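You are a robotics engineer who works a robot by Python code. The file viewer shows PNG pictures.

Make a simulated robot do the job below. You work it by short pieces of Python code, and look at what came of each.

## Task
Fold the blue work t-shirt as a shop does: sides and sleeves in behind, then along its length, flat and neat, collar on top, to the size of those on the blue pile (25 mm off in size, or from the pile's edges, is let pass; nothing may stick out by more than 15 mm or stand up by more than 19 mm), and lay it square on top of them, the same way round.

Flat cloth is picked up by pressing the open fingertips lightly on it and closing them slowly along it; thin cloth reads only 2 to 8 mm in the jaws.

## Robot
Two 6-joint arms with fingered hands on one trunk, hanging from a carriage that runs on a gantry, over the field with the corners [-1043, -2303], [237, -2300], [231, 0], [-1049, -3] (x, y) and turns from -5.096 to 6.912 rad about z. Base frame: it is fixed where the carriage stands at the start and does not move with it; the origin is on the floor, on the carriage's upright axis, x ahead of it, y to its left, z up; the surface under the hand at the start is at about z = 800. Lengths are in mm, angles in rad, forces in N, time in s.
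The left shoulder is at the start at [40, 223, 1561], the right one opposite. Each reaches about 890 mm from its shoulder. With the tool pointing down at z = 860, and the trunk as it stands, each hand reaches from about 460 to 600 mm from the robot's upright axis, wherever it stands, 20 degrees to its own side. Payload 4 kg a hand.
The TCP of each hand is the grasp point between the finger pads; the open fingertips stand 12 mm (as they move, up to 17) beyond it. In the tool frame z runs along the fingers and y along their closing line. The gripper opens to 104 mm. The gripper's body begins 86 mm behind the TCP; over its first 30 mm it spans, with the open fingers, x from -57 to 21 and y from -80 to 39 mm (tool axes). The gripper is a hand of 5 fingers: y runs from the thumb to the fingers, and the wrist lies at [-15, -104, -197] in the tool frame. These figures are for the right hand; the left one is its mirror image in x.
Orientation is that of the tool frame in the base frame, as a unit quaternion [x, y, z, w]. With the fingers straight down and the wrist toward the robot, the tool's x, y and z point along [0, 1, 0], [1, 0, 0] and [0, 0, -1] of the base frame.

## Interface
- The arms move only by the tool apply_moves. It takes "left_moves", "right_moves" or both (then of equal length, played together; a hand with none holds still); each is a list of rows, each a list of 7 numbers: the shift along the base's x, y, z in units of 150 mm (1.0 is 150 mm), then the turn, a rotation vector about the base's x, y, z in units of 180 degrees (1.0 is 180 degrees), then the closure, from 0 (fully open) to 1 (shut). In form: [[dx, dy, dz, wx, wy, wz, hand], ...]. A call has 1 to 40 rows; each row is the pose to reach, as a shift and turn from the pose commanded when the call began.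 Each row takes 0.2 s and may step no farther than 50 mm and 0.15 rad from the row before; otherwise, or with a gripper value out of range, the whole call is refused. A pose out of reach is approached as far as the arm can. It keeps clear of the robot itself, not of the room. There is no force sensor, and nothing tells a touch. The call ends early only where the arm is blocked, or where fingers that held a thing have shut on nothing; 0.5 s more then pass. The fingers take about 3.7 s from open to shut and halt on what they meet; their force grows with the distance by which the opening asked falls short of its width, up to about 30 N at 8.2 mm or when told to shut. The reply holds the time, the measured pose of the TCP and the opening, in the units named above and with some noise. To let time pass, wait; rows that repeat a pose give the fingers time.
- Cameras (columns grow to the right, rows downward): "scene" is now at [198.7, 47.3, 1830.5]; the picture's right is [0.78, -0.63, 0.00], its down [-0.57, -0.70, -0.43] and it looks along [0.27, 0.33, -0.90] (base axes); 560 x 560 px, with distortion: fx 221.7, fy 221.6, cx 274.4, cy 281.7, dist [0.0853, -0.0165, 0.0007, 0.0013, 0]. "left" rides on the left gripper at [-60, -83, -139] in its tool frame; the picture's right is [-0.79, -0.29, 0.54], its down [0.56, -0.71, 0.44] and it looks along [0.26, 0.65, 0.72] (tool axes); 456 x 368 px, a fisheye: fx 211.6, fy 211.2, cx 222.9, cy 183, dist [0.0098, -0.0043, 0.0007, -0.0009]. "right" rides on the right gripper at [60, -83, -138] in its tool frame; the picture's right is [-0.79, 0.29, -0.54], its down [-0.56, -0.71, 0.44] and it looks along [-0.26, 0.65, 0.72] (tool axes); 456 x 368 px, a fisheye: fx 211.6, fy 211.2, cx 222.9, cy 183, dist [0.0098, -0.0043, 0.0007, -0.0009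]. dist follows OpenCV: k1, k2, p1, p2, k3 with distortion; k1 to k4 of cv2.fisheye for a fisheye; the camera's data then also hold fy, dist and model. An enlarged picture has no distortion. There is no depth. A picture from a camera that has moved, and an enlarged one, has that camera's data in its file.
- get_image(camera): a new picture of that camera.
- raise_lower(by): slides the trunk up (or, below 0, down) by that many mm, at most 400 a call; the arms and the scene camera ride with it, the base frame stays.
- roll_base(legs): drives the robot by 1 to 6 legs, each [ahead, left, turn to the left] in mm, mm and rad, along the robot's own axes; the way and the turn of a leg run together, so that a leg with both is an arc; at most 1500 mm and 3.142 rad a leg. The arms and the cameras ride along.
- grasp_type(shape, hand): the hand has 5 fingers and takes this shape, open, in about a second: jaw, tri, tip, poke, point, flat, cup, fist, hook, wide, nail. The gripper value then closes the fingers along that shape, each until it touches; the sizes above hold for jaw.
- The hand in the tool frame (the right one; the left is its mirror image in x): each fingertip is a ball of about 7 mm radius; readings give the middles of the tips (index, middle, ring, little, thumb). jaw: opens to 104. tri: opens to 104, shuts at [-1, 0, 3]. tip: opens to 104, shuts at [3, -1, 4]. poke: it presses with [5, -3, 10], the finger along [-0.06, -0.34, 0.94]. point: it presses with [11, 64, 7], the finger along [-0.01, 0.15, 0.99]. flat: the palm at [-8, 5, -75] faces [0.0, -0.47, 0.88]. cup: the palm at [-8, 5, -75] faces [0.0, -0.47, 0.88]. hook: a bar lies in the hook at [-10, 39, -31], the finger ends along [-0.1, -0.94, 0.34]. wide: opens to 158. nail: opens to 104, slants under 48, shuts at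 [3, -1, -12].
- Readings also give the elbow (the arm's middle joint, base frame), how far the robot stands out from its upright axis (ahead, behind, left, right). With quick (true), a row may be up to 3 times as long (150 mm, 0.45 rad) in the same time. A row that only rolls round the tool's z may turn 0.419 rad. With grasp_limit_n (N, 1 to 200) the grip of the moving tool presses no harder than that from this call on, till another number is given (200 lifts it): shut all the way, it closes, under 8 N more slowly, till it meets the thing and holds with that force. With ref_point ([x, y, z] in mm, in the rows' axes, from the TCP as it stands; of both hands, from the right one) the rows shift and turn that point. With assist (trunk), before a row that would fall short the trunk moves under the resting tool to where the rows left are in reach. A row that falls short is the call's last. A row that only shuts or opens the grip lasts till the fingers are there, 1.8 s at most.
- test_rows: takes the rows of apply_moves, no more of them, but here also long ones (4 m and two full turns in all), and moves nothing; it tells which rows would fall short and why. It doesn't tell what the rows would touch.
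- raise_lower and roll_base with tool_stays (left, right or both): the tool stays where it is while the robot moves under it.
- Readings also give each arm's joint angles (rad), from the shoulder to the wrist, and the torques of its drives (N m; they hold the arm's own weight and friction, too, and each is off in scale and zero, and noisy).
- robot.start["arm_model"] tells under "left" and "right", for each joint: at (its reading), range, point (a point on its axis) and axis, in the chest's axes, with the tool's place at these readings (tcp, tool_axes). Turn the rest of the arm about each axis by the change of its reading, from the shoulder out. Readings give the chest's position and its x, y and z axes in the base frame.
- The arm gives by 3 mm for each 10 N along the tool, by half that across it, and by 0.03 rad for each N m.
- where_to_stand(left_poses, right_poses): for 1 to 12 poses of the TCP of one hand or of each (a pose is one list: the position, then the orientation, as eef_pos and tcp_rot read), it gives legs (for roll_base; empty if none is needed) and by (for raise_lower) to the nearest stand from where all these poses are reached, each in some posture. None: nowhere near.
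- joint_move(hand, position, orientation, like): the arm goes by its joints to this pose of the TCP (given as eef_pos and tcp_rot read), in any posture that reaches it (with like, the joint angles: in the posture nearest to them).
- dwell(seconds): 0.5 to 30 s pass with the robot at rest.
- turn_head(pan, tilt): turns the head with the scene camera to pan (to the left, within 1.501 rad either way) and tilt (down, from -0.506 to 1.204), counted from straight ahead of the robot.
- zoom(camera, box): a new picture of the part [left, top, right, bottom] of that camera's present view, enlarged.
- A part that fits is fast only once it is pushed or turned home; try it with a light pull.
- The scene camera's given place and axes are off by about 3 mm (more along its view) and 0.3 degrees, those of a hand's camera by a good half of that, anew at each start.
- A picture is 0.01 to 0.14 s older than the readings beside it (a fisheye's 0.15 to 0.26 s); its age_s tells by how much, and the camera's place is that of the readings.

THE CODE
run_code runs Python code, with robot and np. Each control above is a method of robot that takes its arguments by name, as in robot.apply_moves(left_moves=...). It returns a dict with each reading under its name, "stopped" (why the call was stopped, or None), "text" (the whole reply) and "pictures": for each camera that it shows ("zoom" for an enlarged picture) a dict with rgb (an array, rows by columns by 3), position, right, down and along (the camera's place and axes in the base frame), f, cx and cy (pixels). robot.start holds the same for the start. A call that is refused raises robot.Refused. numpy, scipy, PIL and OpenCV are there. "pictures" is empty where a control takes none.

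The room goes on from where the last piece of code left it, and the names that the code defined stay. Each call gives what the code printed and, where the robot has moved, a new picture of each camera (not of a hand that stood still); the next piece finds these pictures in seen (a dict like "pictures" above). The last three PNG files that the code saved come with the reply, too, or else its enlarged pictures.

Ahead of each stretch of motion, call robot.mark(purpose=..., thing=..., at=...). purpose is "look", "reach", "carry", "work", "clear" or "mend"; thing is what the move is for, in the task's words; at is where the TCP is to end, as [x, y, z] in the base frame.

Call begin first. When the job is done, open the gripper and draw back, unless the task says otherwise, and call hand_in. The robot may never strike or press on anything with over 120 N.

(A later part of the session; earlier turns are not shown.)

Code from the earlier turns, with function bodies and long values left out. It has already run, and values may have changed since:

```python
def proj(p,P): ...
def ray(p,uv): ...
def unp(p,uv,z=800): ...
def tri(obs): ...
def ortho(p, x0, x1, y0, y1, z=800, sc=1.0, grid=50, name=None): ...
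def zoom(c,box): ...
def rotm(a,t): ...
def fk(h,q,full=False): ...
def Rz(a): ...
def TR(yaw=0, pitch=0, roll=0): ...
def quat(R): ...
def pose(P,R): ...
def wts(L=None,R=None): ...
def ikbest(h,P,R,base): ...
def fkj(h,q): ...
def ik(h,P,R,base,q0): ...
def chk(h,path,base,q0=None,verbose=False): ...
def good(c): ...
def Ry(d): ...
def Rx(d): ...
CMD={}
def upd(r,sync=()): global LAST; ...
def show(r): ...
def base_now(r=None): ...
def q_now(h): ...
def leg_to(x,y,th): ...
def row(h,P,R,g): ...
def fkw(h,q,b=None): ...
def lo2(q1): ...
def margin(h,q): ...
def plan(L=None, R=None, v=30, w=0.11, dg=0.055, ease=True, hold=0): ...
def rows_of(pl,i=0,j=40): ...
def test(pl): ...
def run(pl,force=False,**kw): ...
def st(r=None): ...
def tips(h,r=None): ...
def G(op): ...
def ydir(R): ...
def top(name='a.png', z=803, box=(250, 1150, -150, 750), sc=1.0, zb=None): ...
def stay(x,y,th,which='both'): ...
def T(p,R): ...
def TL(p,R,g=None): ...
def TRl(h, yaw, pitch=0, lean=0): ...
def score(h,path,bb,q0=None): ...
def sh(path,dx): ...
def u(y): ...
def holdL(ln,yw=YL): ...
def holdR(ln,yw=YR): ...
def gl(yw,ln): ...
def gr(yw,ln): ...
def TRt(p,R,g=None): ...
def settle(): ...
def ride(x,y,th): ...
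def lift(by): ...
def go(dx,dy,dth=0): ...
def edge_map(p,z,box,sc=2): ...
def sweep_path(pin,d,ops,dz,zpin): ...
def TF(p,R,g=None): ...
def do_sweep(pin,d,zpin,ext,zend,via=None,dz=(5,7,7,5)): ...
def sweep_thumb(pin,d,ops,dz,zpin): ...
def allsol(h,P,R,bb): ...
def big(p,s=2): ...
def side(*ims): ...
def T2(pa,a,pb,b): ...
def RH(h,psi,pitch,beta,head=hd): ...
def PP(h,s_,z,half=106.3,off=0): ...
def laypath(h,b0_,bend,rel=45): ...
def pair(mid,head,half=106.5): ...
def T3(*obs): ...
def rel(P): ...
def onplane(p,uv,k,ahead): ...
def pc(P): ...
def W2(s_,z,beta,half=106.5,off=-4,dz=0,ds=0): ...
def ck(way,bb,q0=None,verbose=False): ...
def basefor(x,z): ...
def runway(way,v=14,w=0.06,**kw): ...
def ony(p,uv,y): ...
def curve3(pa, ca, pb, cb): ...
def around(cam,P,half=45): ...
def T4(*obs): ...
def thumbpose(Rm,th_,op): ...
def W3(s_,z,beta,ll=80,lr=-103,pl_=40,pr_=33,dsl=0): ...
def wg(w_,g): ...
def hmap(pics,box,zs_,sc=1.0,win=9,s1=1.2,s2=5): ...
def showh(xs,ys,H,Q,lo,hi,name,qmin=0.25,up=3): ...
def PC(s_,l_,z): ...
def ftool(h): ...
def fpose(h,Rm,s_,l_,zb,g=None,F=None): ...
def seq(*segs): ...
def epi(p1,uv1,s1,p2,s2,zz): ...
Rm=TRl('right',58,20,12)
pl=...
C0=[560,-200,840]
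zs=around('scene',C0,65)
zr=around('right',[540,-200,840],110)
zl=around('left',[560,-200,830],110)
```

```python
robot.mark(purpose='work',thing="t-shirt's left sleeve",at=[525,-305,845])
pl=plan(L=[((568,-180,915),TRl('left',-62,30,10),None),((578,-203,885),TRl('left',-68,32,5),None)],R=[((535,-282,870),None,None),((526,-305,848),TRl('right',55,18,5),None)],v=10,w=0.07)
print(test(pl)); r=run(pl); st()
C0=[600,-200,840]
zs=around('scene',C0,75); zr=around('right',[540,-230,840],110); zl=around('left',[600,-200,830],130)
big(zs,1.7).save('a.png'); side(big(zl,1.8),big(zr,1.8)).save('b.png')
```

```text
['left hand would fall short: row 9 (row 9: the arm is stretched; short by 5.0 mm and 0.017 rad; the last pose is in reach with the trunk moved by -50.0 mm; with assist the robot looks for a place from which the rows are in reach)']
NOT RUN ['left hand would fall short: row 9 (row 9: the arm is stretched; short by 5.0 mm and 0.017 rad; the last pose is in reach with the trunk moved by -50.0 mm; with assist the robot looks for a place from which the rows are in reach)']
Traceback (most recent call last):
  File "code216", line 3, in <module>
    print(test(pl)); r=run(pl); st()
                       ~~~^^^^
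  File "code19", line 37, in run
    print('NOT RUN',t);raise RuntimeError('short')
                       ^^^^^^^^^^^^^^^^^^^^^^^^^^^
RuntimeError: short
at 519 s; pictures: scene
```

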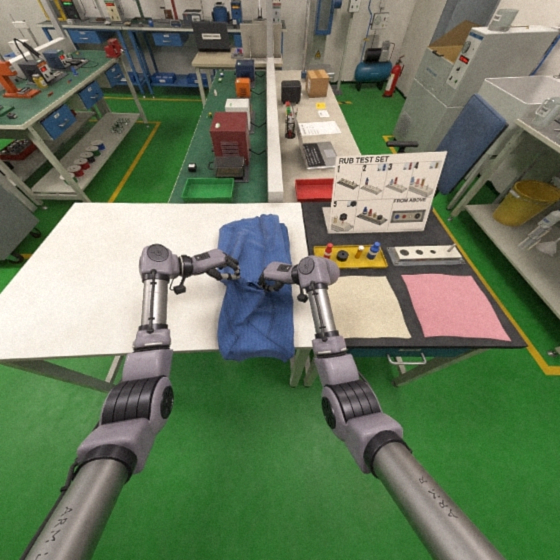

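```python
pl=plan(L=[((568,-180,915),TRl('left',-55,29,8),None),((578,-203,885),TRl('left',-56,30,0),None)],R=[((535,-282,870),None,None),((526,-305,848),TRl('right',55,18,5),None)],v=10,w=0.07)
print(test(pl)); r=run(pl); st()
C0=[600,-200,840]
zs=around('scene',C0,75); zr=around('right',[540,-230,840],110); zl=around('left',[600,-200,830],130)
big(zs,1.7).save('a.png'); side(big(zl,1.8),big(zr,1.8)).save('b.png')
```

```text
['every row is in reach']
left pos [577.9, -203.0, 885.1] err [-0.1  0.   0.1] open 2.1 q [0.74, -0.115, 0.0, 1.094, 0.902, -1.185, -1.063] tq [24.41, -2.07, 0.0, 12.11, 0.21, 0.63, 0.02]
right pos [526.0, -305.2, 848.3] err [ 0.  -0.2  0.3] open 0.9 q [0.543, -0.124, 0.0, 1.4, 0.639, -1.328, -0.791] tq [13.81, -2.76, -0.39, 6.27, -0.14, 0.53, 0.02]
base [-1.1180e+02 -2.8040e+02  7.5000e-02  1.2344e+03] t 521.4
at 521 s; pictures: scene, right, left, a.png, b.png
```

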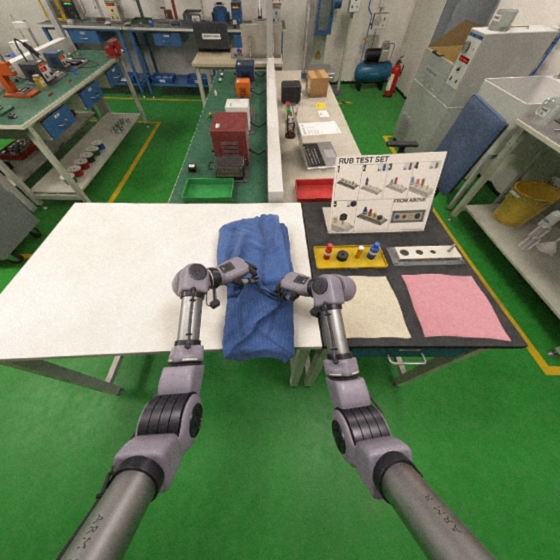

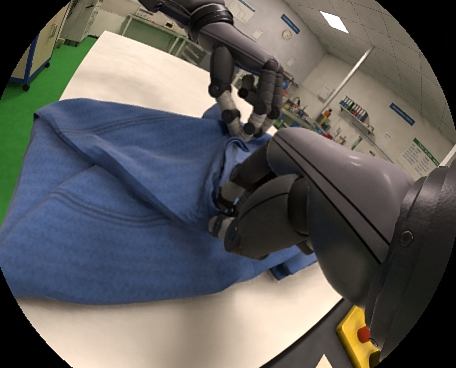

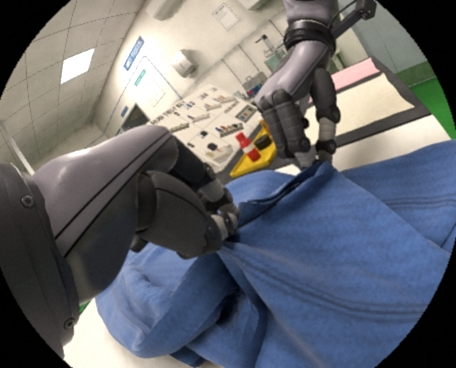

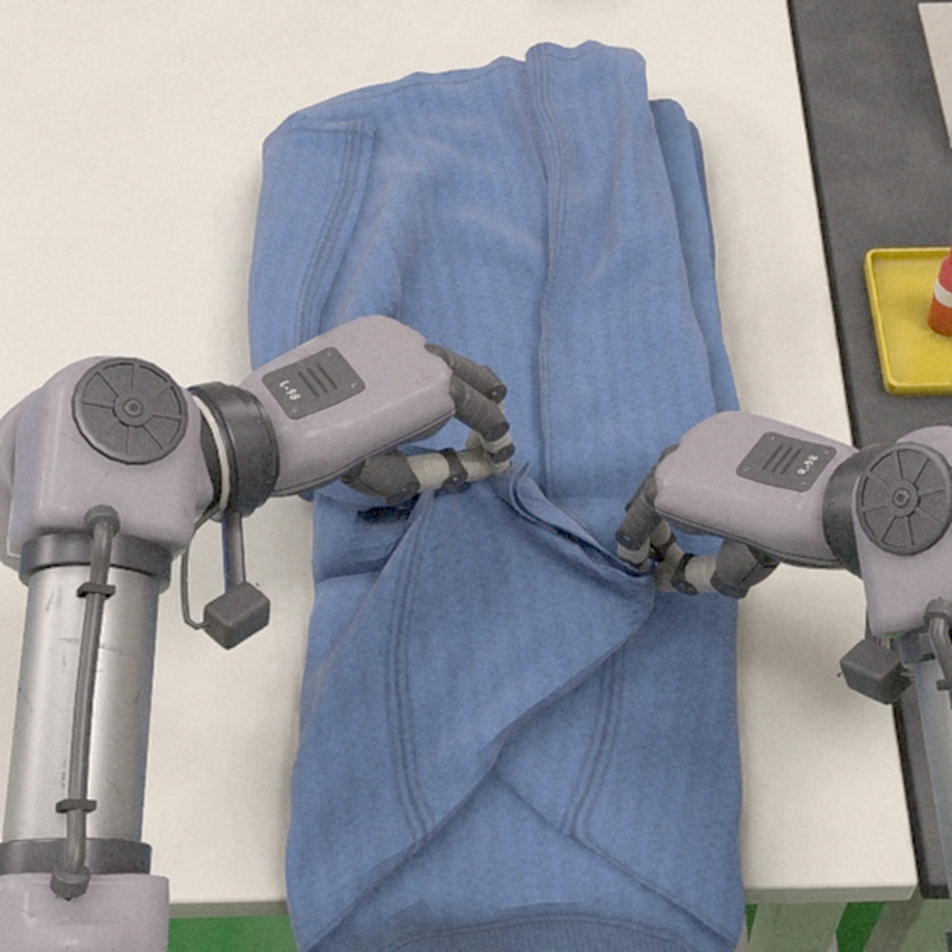

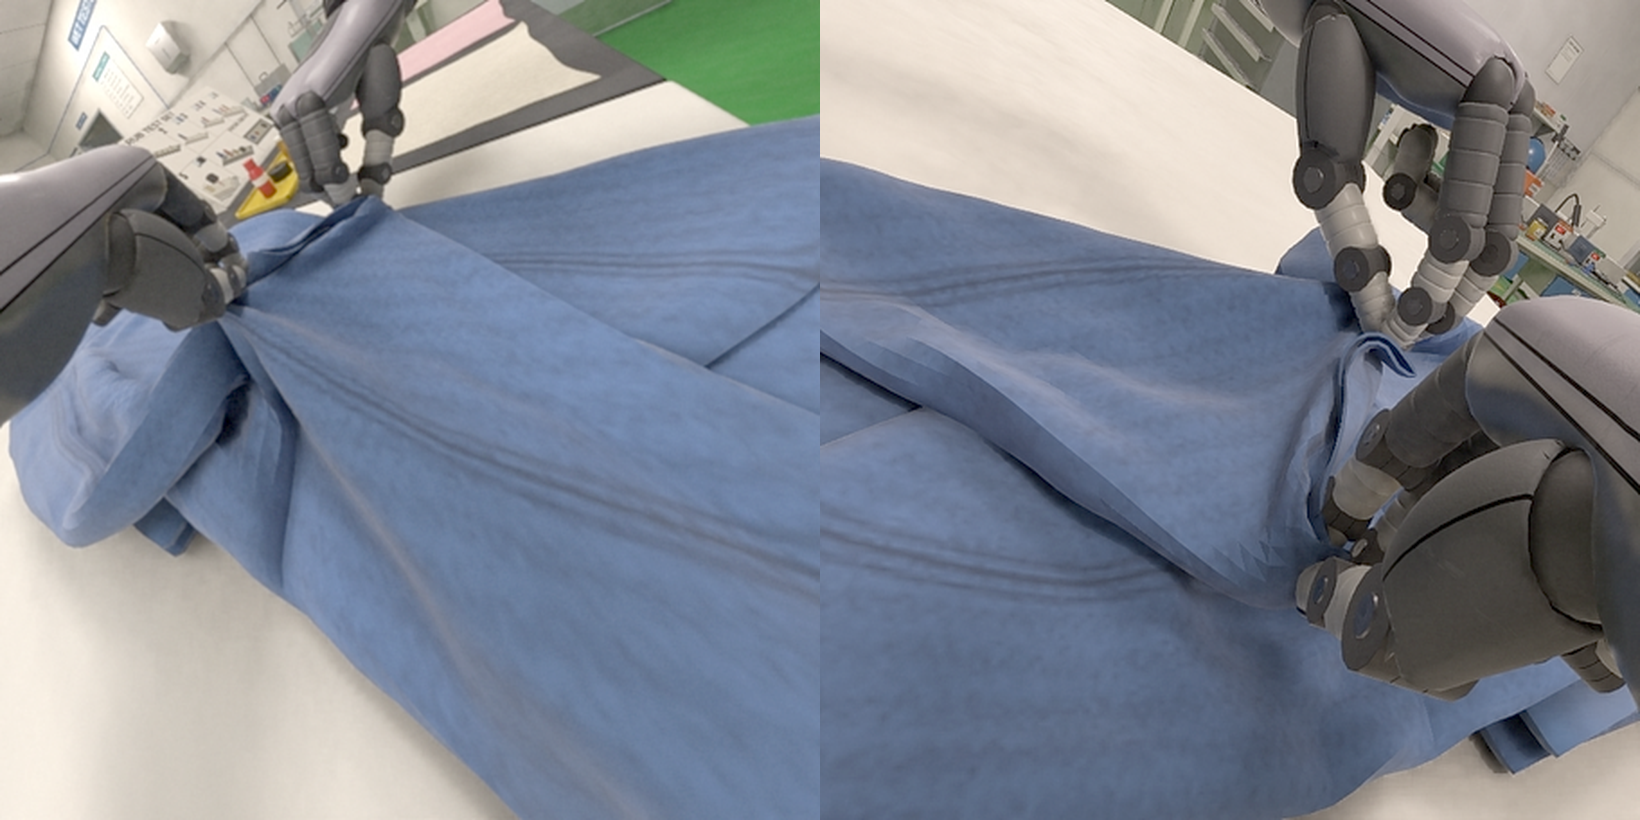

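```python
robot.mark(purpose='work',thing="t-shirt's left sleeve",at=[519,-314,826])
pl=plan(L=[((586,-205,868),TRl('left',-50,26,-4),None)],R=[((521,-312,838),TRl('right',32,10,3),None),((518,-315,826),TRl('right',12,4,0),None)],v=8,w=0.09)
print(test(pl)); r=run(pl); st()
C0=[560,-230,840]
zs=around('scene',C0,60); zr=around('right',[540,-260,830],110); zl=around('left',[560,-230,830],130)
big(zs,1.7).save('a.png'); side(big(zl,1.8),big(zr,1.8)).save('b.png')
```

```text
Traceback (most recent call last):
  File "code218", line 2, in <module>
    pl=plan(L=[((586,-205,868),TRl('left',-50,26,-4),None)],R=[((521,-312,838),TRl('right',32,10,3),None),((518,-315,826),TRl('right',12,4,0),None)],v=8,w=0.09)
  File "code19", line 16, in plan
    T=np.r_[0,np.cumsum(np.maximum(np.max([cost(A) for A in W.values()],axis=0),1e-3))]
                                   ~~~~~~^^^^^^^^^^^^^^^^^^^^^^^^^^^^^^^^^^^^^^
ValueError: setting an array element with a sequence. The requested array has an inhomogeneous shape after 1 dimensions. The detected shape was (2,) + inhomogeneous part.
at 521 s; pictures: none, as the robot has not moved
```

```python
pl=plan(L=[((582,-204,876),TRl('left',-53,28,-2),None),((586,-205,868),TRl('left',-50,26,-4),None)],R=[((521,-312,838),TRl('right',32,10,3),None),((518,-315,826),TRl('right',12,4,0),None)],v=8,w=0.09)
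print(test(pl)); r=run(pl); st()
C0=[560,-230,840]
zs=around('scene',C0,60); zr=around('right',[540,-260,830],110); zl=around('left',[560,-230,830],130)
big(zs,1.7).save('a.png'); side(big(zl,1.8),big(zr,1.8)).save('b.png')
```

```text
["right hand would fall short: row 5, 6, 7, 8, 9, 10 (row 5: the arm would meet the robot's body; short by 2.0 mm and 0.07 rad; the last pose is in reach with the trunk moved by 200.0 mm; with assist the robot looks for a place from which the rows are in reach)"]
NOT RUN ["right hand would fall short: row 5, 6, 7, 8, 9, 10 (row 5: the arm would meet the robot's body; short by 2.0 mm and 0.07 rad; the last pose is in reach with the trunk moved by 200.0 mm; with assist the robot looks for a place from which the rows are in reach)"]
Traceback (most recent call last):
  File "code219", line 2, in <module>
    print(test(pl)); r=run(pl); st()
                       ~~~^^^^
  File "code19", line 37, in run
    print('NOT RUN',t);raise RuntimeError('short')
                       ^^^^^^^^^^^^^^^^^^^^^^^^^^^
RuntimeError: short
at 521 s; pictures: scene
```

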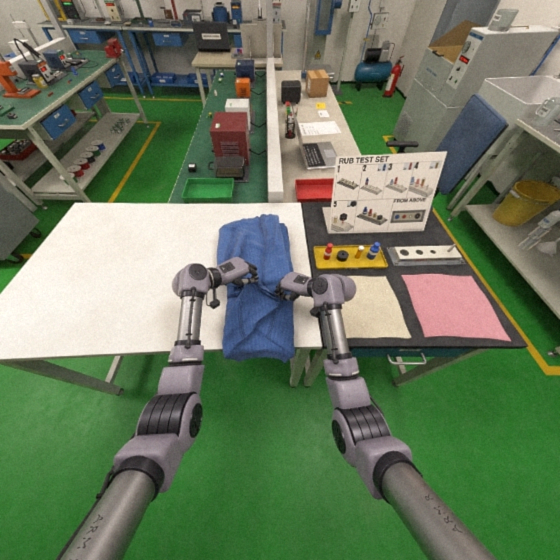

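```python
for (y_,p_,l_) in [(12,0,22),(18,0,22),(25,0,20),(30,0,15),(38,0,10)]:
    pl=plan(L=[((582,-204,876),TRl('left',-53,28,-2),None),((586,-205,868),TRl('left',-50,26,-4),None)],R=[((521,-312,839),TRl('right',(55+y_)/2,8,(5+l_)/2+3),None),((518,-315,827),TRl('right',y_,p_,l_),None)],v=8,w=0.09)
    t=test(pl); print((y_,p_,l_),t[0][:140])
    if 'every' in t[0]: break
r=run(pl); st()
C0=[560,-230,840]
zs=around('scene',C0,60); zr=around('right',[540,-260,830],110); zl=around('left',[560,-230,830],130)
big(zs,1.7).save('a.png'); side(big(zl,1.8),big(zr,1.8)).save('b.png')
```

```text
(12, 0, 22) every row is in reach
left pos [586.3, -205.4, 868.1] err [ 0.3 -0.4  0.1] open 2.1 q [0.688, -0.19, 0.0, 1.141, 0.668, -1.073, -0.979] tq [23.67, -2.87, 0.03, 12.39, -0.29, 0.97, -0.07]
right pos [517.9, -314.9, 827.2] err [-0.1  0.1  0.2] open 0.9 q [0.487, -0.237, 0.0, 1.415, 0.155, -1.274, 0.042] tq [12.94, -3.07, 0.15, 6.23, -0.78, 0.4, 0.02]
base [-1.1180e+02 -2.8050e+02  7.5000e-02  1.2344e+03] t 524.1
at 524 s; pictures: scene, right, left, a.png, b.png
```

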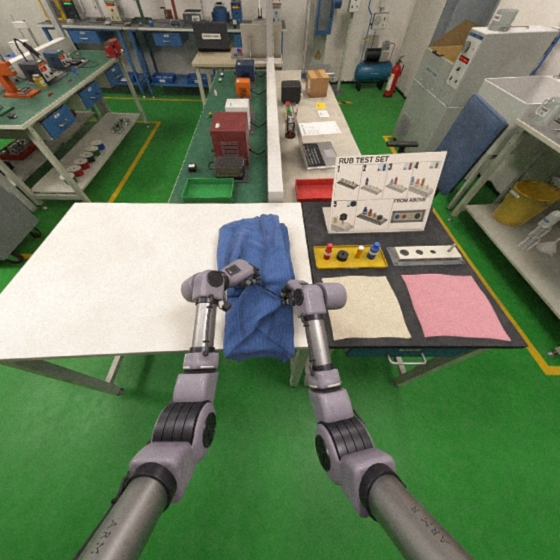

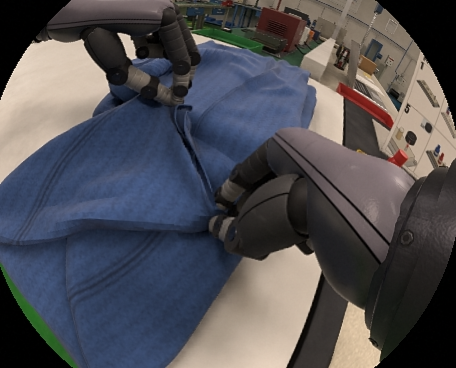

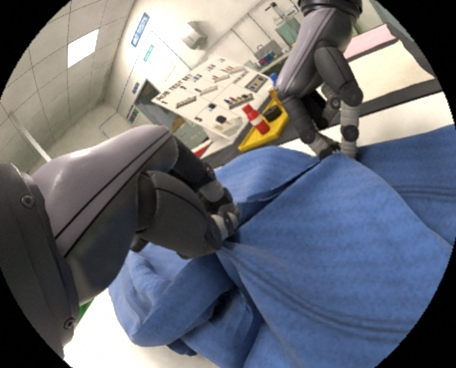

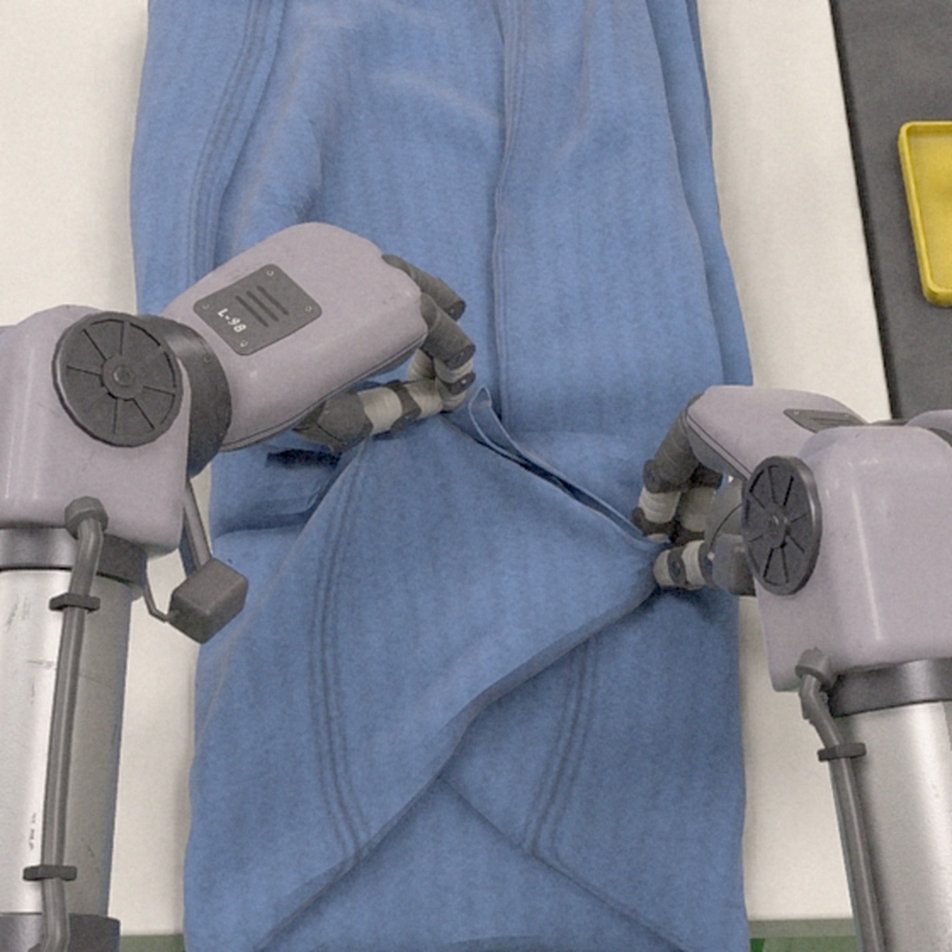

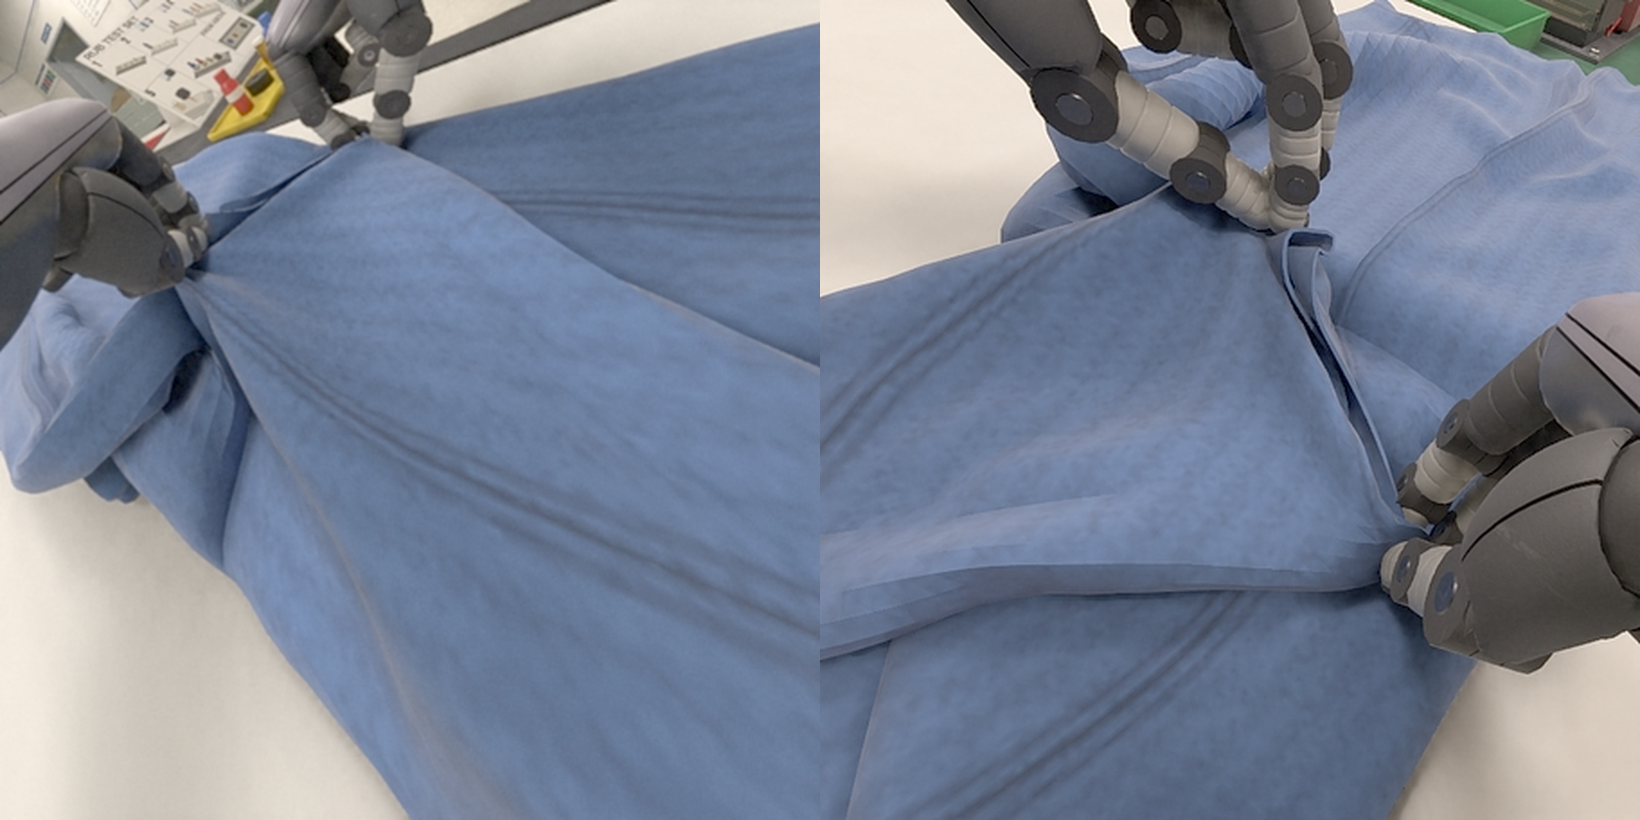

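```python
robot.mark(purpose='clear',thing="t-shirt's left sleeve",at=[600,-90,975])
pl=seq(dict(L=[((587,-206,875),None,G(26))],R=[(None,None,None)],dg=0.06,hold=1),
       dict(L=[((588,-203,905),None,G(32)),((595,-140,960),TRl('left',-40,20,0),G(50))],R=[((516,-318,826),None,None),((513,-322,825),None,None)],v=16),
       dict(L=[((600,-70,985),TRl('left',-30,15,0),G(60))],R=[((517,-325,826),None,G(26))],v=18,dg=0.06),
       dict(L=[(None,None,None),(None,None,None)],R=[((522,-340,845),None,G(32)),((540,-385,935),TRl('right',35,10,12),G(50))],v=18))
print(test(pl)); r=run(pl); st()
C0=[650,-210,830]
zs=around('scene',C0,85); zr=around('right',[540,-230,830],130); zl=around('left',[640,-150,830],130)
big(zs,1.7).save('a.png'); side(big(zl,1.8),big(zr,1.8)).save('b.png')
```

```text
['every row is in reach']
left pos [600.4, -70.7, 984.9] err [ 0.4 -0.7 -0.1] open 60.0 q [0.846, -0.052, 0.0, 1.297, 0.422, -1.353, -0.489] tq [25.59, -0.95, 0.15, 10.9, -0.35, 0.82, 0.0]
right pos [540.0, -384.8, 935.0] err [0.  0.2 0. ] open 48.5 q [0.628, -0.017, 0.0, 1.567, 0.525, -1.522, -0.318] tq [14.01, -0.96, -0.33, 6.28, -0.25, 0.93, 0.28]
base [-1.1170e+02 -2.8040e+02  7.5000e-02  1.2344e+03] t 531.5
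at 532 s; pictures: scene, right, left, a.png, b.png
```

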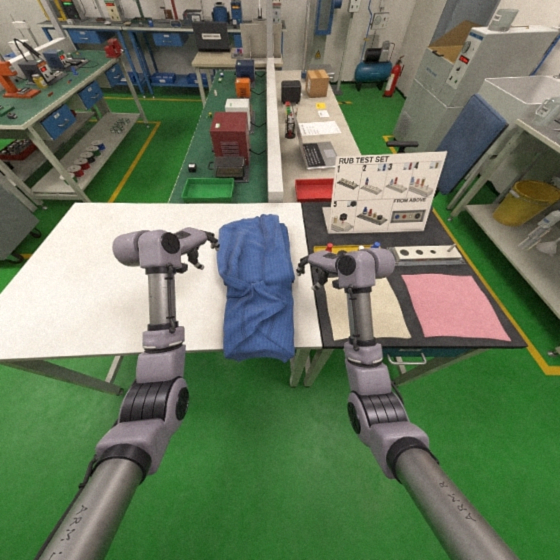

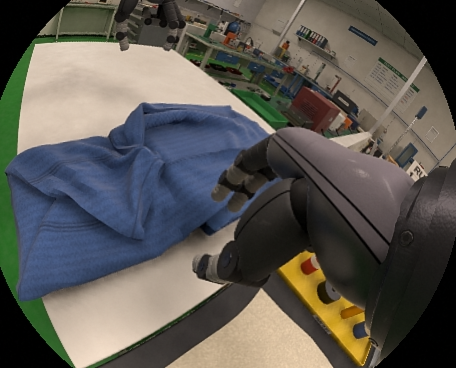

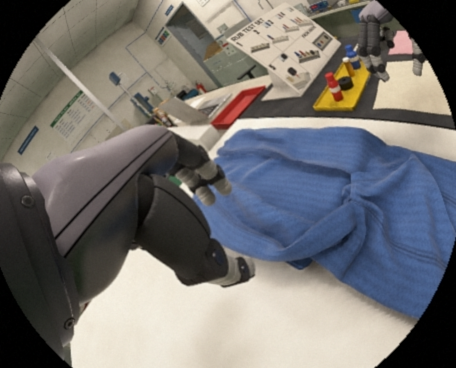

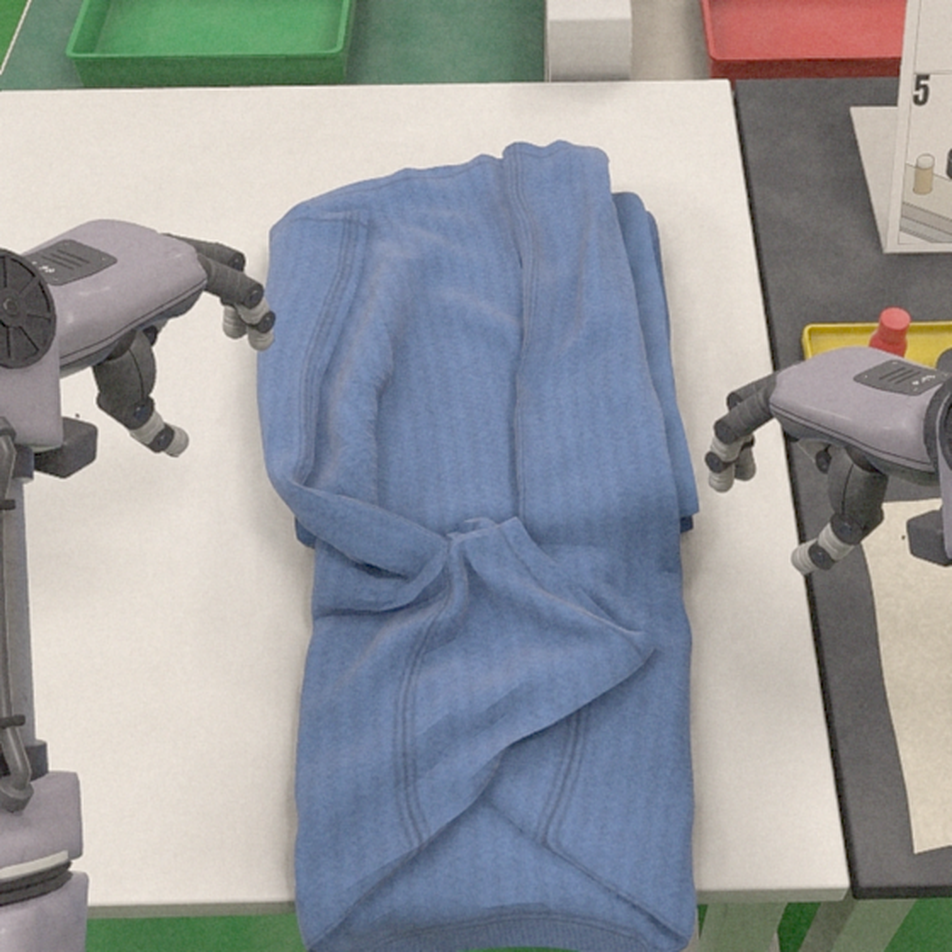

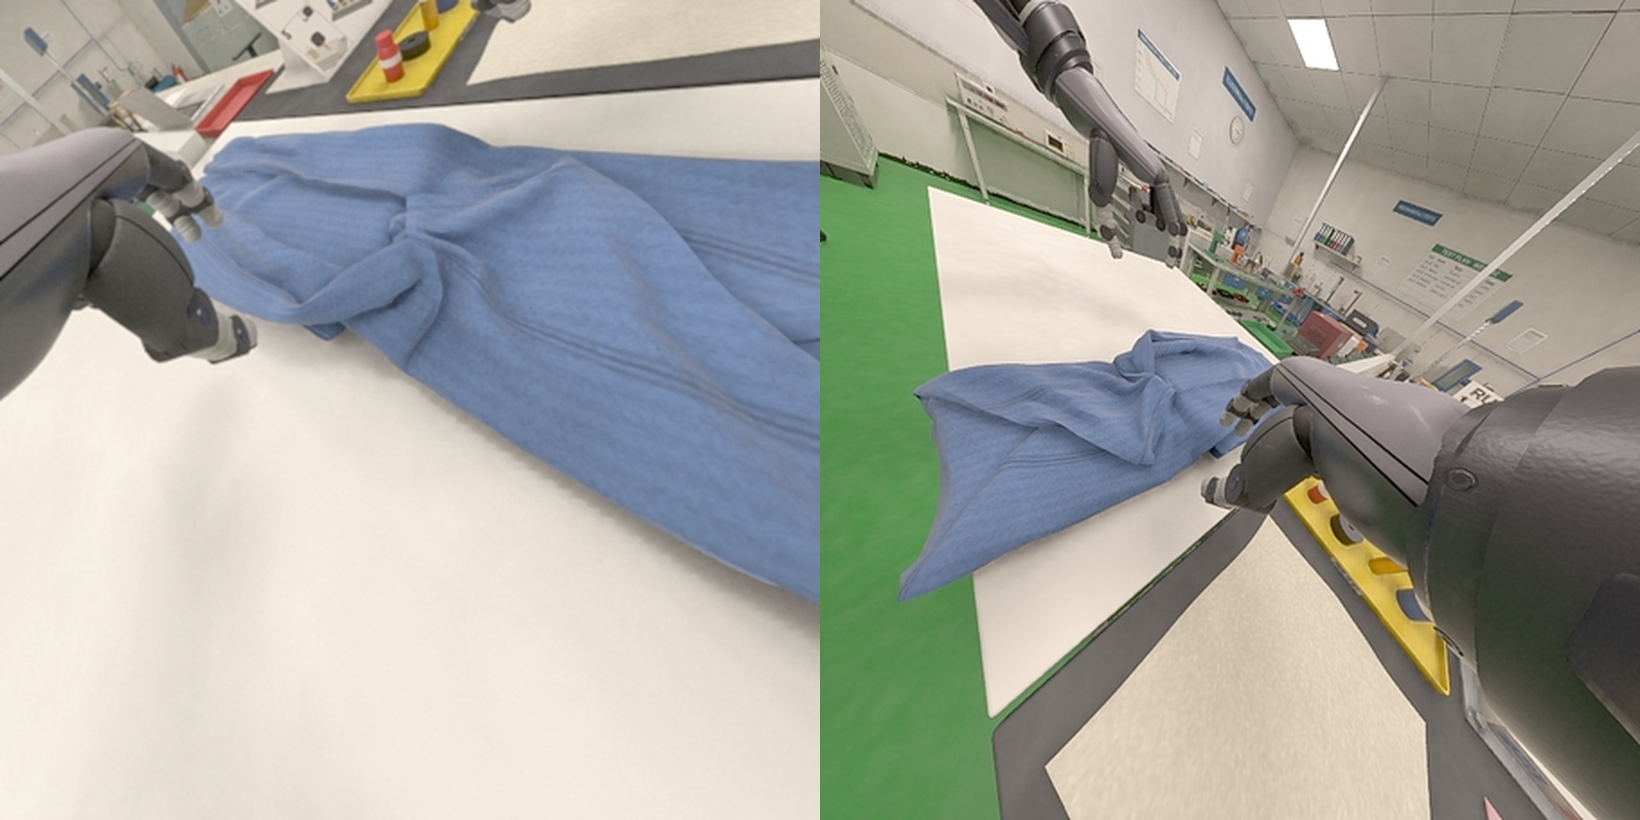

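```python
Z=top('a.png',z=848,box=(540,1020,-400,-10),sc=2.0)
zs=around('scene',[720,-140,845],45); big(zs,1.7).save('b.png')
zl=around('left',[650,-130,845],75); zr=around('right',[650,-130,845],50)
side(big(zl,1.8),big(zr,1.8)).save('c.png')
```

```text
at 532 s; pictures: a.png, b.png, c.png
```

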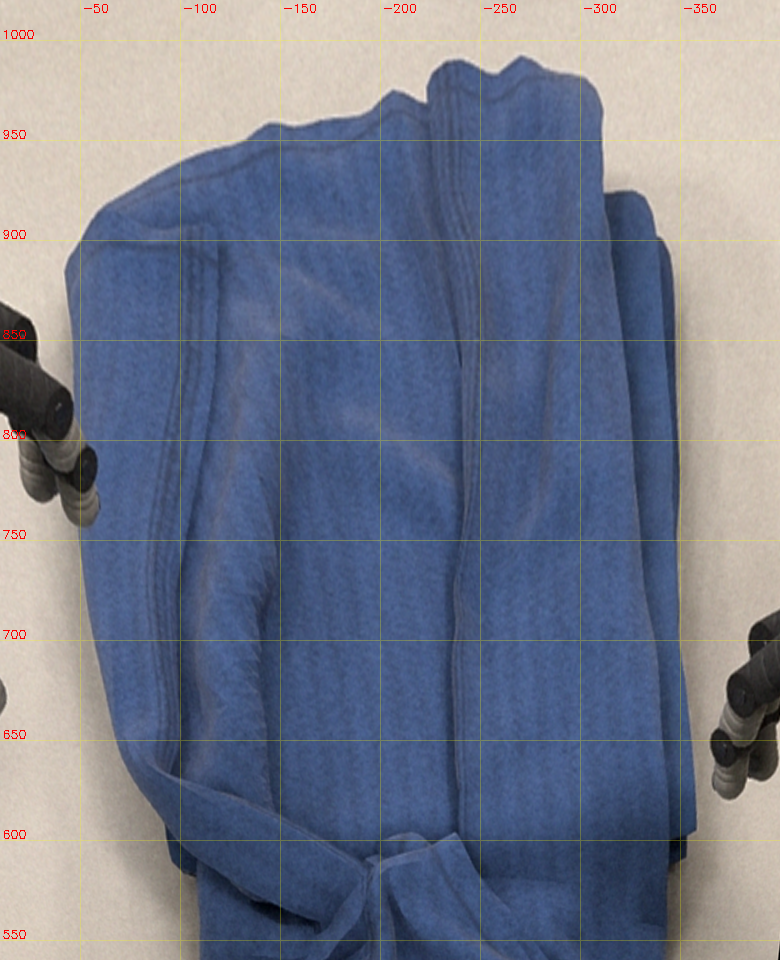

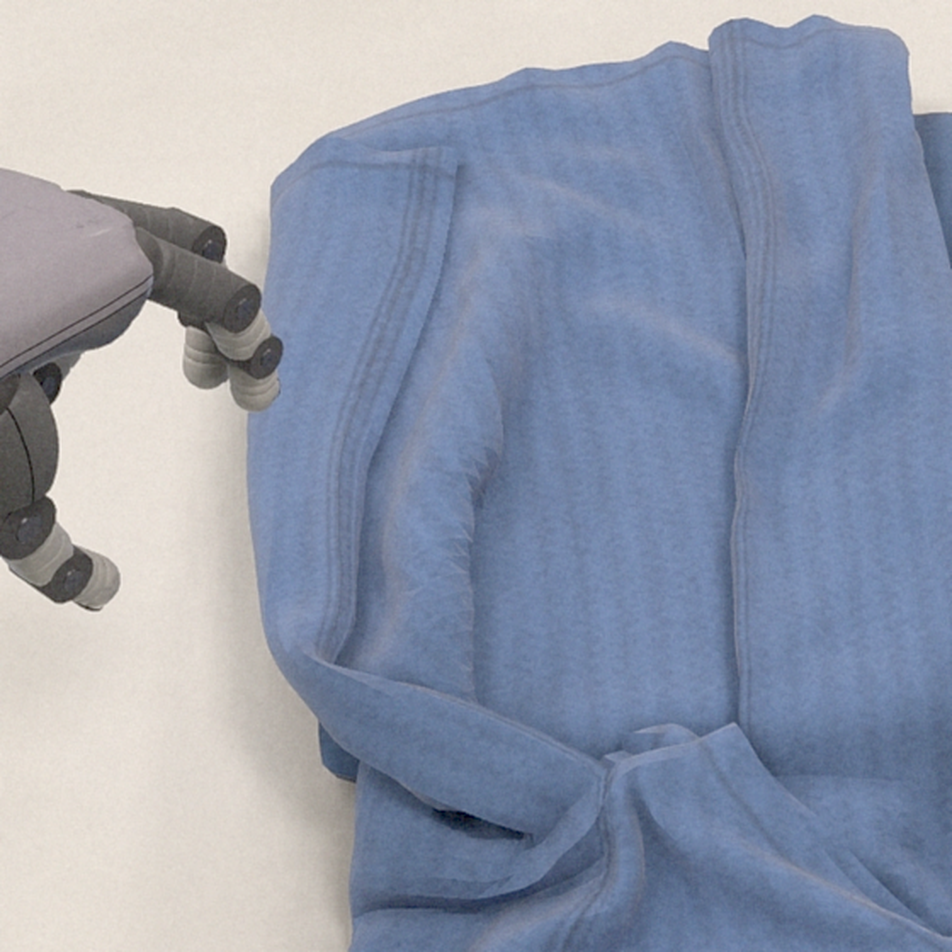

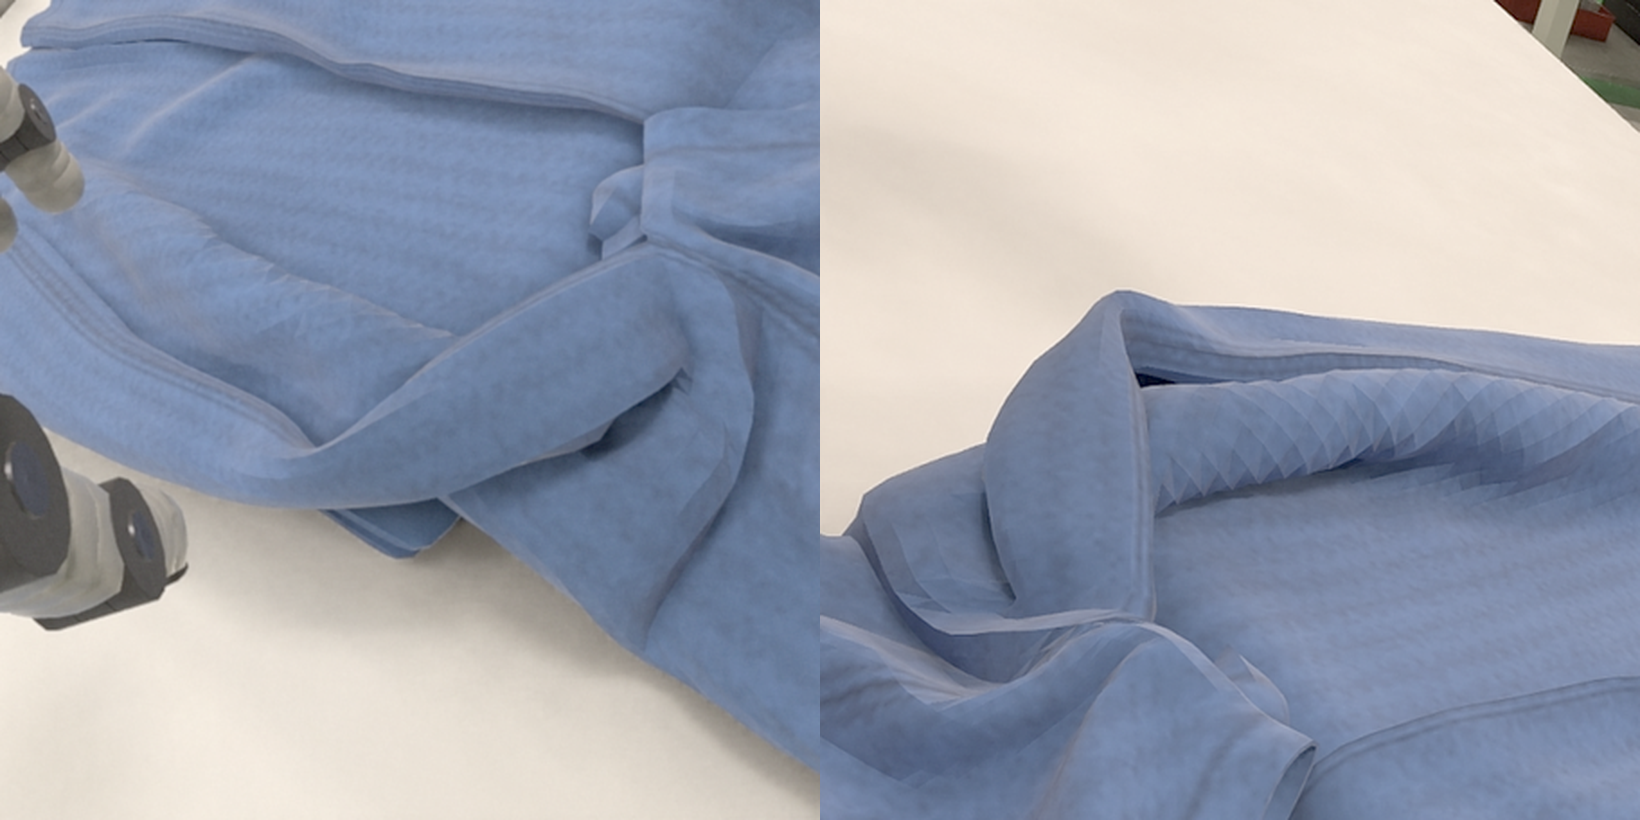

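```python
zl2=around('left',[680,-110,850],75); zs2=around('scene',[700,-110,850],36); zr2=around('right',[690,-120,850],60)
xs,ys,H,Q=hmap([zs2,zl2],(540,800,-220,-30),np.arange(800,910,1.0),win=5)
showh(xs,ys,H,Q,820,900,'a.png',up=4)
print('seam kink',T4((zs,(312,657),1.7),(zl,(318,447),1.8),(zr,(1123-820,293),1.8)))
print('armpit',T4((zs,(610,765),1.7),(zl,(648,238),1.8),(zr,(1150-820,622),1.8)))
print(np.round(zs['position']))
```

```text
seam kink (array([613.5, -95. , 875.8]), np.float64(1.3))
armpit (array([ 577.7, -196.1,  857.2]), np.float64(4.6))
[ 120. -270. 1516.]
at 532 s; pictures: a.png
```

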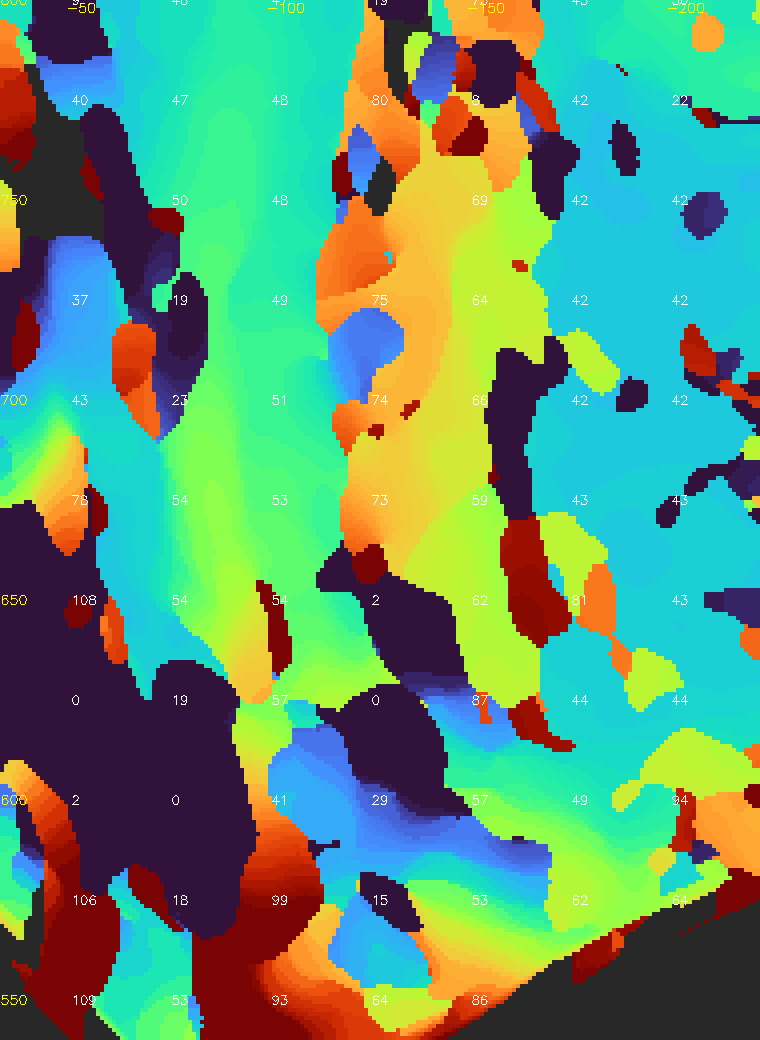

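```python
robot.mark(purpose='mend',thing="t-shirt's left side",at=[680,-66,846])
r=go(135,10); print(base_now(),CMD['left']['P'],CMD['right']['P'])
Rm=TRl('left',-78,45,0); zt=Rm[:,2]
P=np.array([680,-66,846.])
pl=plan(L=[((705,-20,920),TRl('left',-60,35,0),G(48)),(P-zt*30,Rm,G(42)),(P,Rm,G(42))],v=20)
print(test(pl))
print(test(seq(dict(L=[((705,-20,920),TRl('left',-60,35,0),G(48)),(P,Rm,G(42)),(P+[0,45,4],Rm,None)]))))
```

```text
(21.3, -270.5, 0.07506925612891596, 1234.4) [733.1 -60.5 984.8] [ 672.9 -374.9  934.8]
['left hand would fall short: row 8, 9, 10, 11, 12 (row 8: the arm is stretched; short by 8.0 mm and 0.052 rad; the last pose is in reach with the trunk moved by -150.0 mm; with assist the robot looks for a place from which the rows are in reach)']
['left hand would fall short: row 8, 9, 10, 11, 12 (row 8: the arm is stretched; short by 8.0 mm and 0.035 rad; the last pose is in reach with the trunk moved by -200.0 mm; with assist the robot looks for a place from which the rows are in reach)']
at 533 s; pictures: scene, right, left
```

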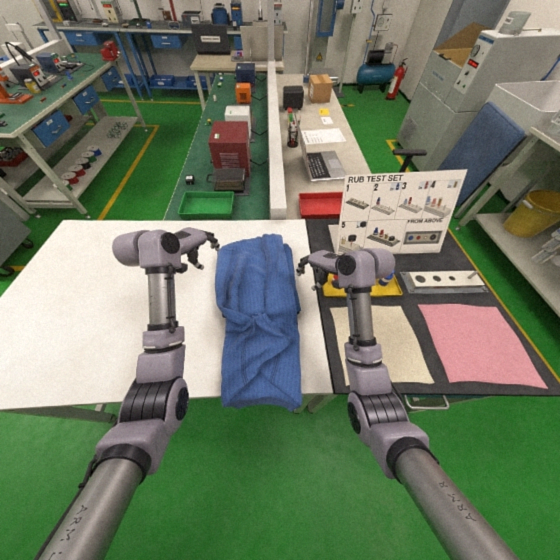

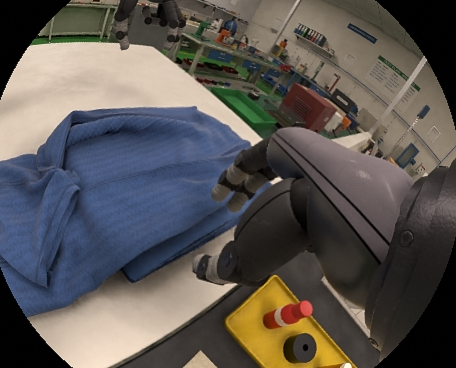

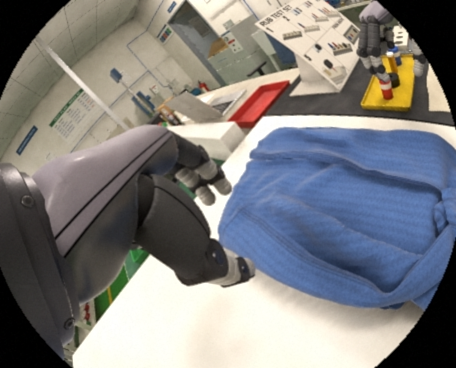

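```python
for (y_,p_) in [(-68,42),(-62,45),(-68,35),(-58,40)]:
    Rm=TRl('left',y_,p_,0); zt=Rm[:,2]
    print((y_,p_),test(plan(L=[((705,-20,920),TRl('left',-52,32,0),G(48)),(P-zt*30,Rm,G(42)),(P,Rm,G(42)),(P+[0,45,4],Rm,None)],v=20))[0][:130])
zl2=around('left',[720,-100,850],85); zs2=around('scene',[720,-110,850],45); zr2=around('right',[720,-120,850],70)
xs,ys,H,Q=hmap([zs2,zl2],(600,900,-220,-20),np.arange(800,910,1.0),win=5)
showh(xs,ys,H,Q,820,900,'a.png',up=3)
side(big(zl2,1.8),big(zr2,1.8)).save('c.png')
```

```text
(-68, 42) left hand would fall short: row 10, 11, 12, 13 (row 10: the arm is stretched; short by 10.0 mm and 0.0 rad; the last pose is in re
(-62, 45) left hand would fall short: row 13 (row 13: the arm is stretched; short by 9.0 mm and 0.0 rad; the last pose is in reach with the 
(-68, 35) left hand would fall short: row 12, 13 (row 12: the arm is stretched; short by 16.0 mm and 0.0 rad; the last pose is in reach with
(-58, 40) every row is in reach
at 533 s; pictures: scene, a.png, c.png
```

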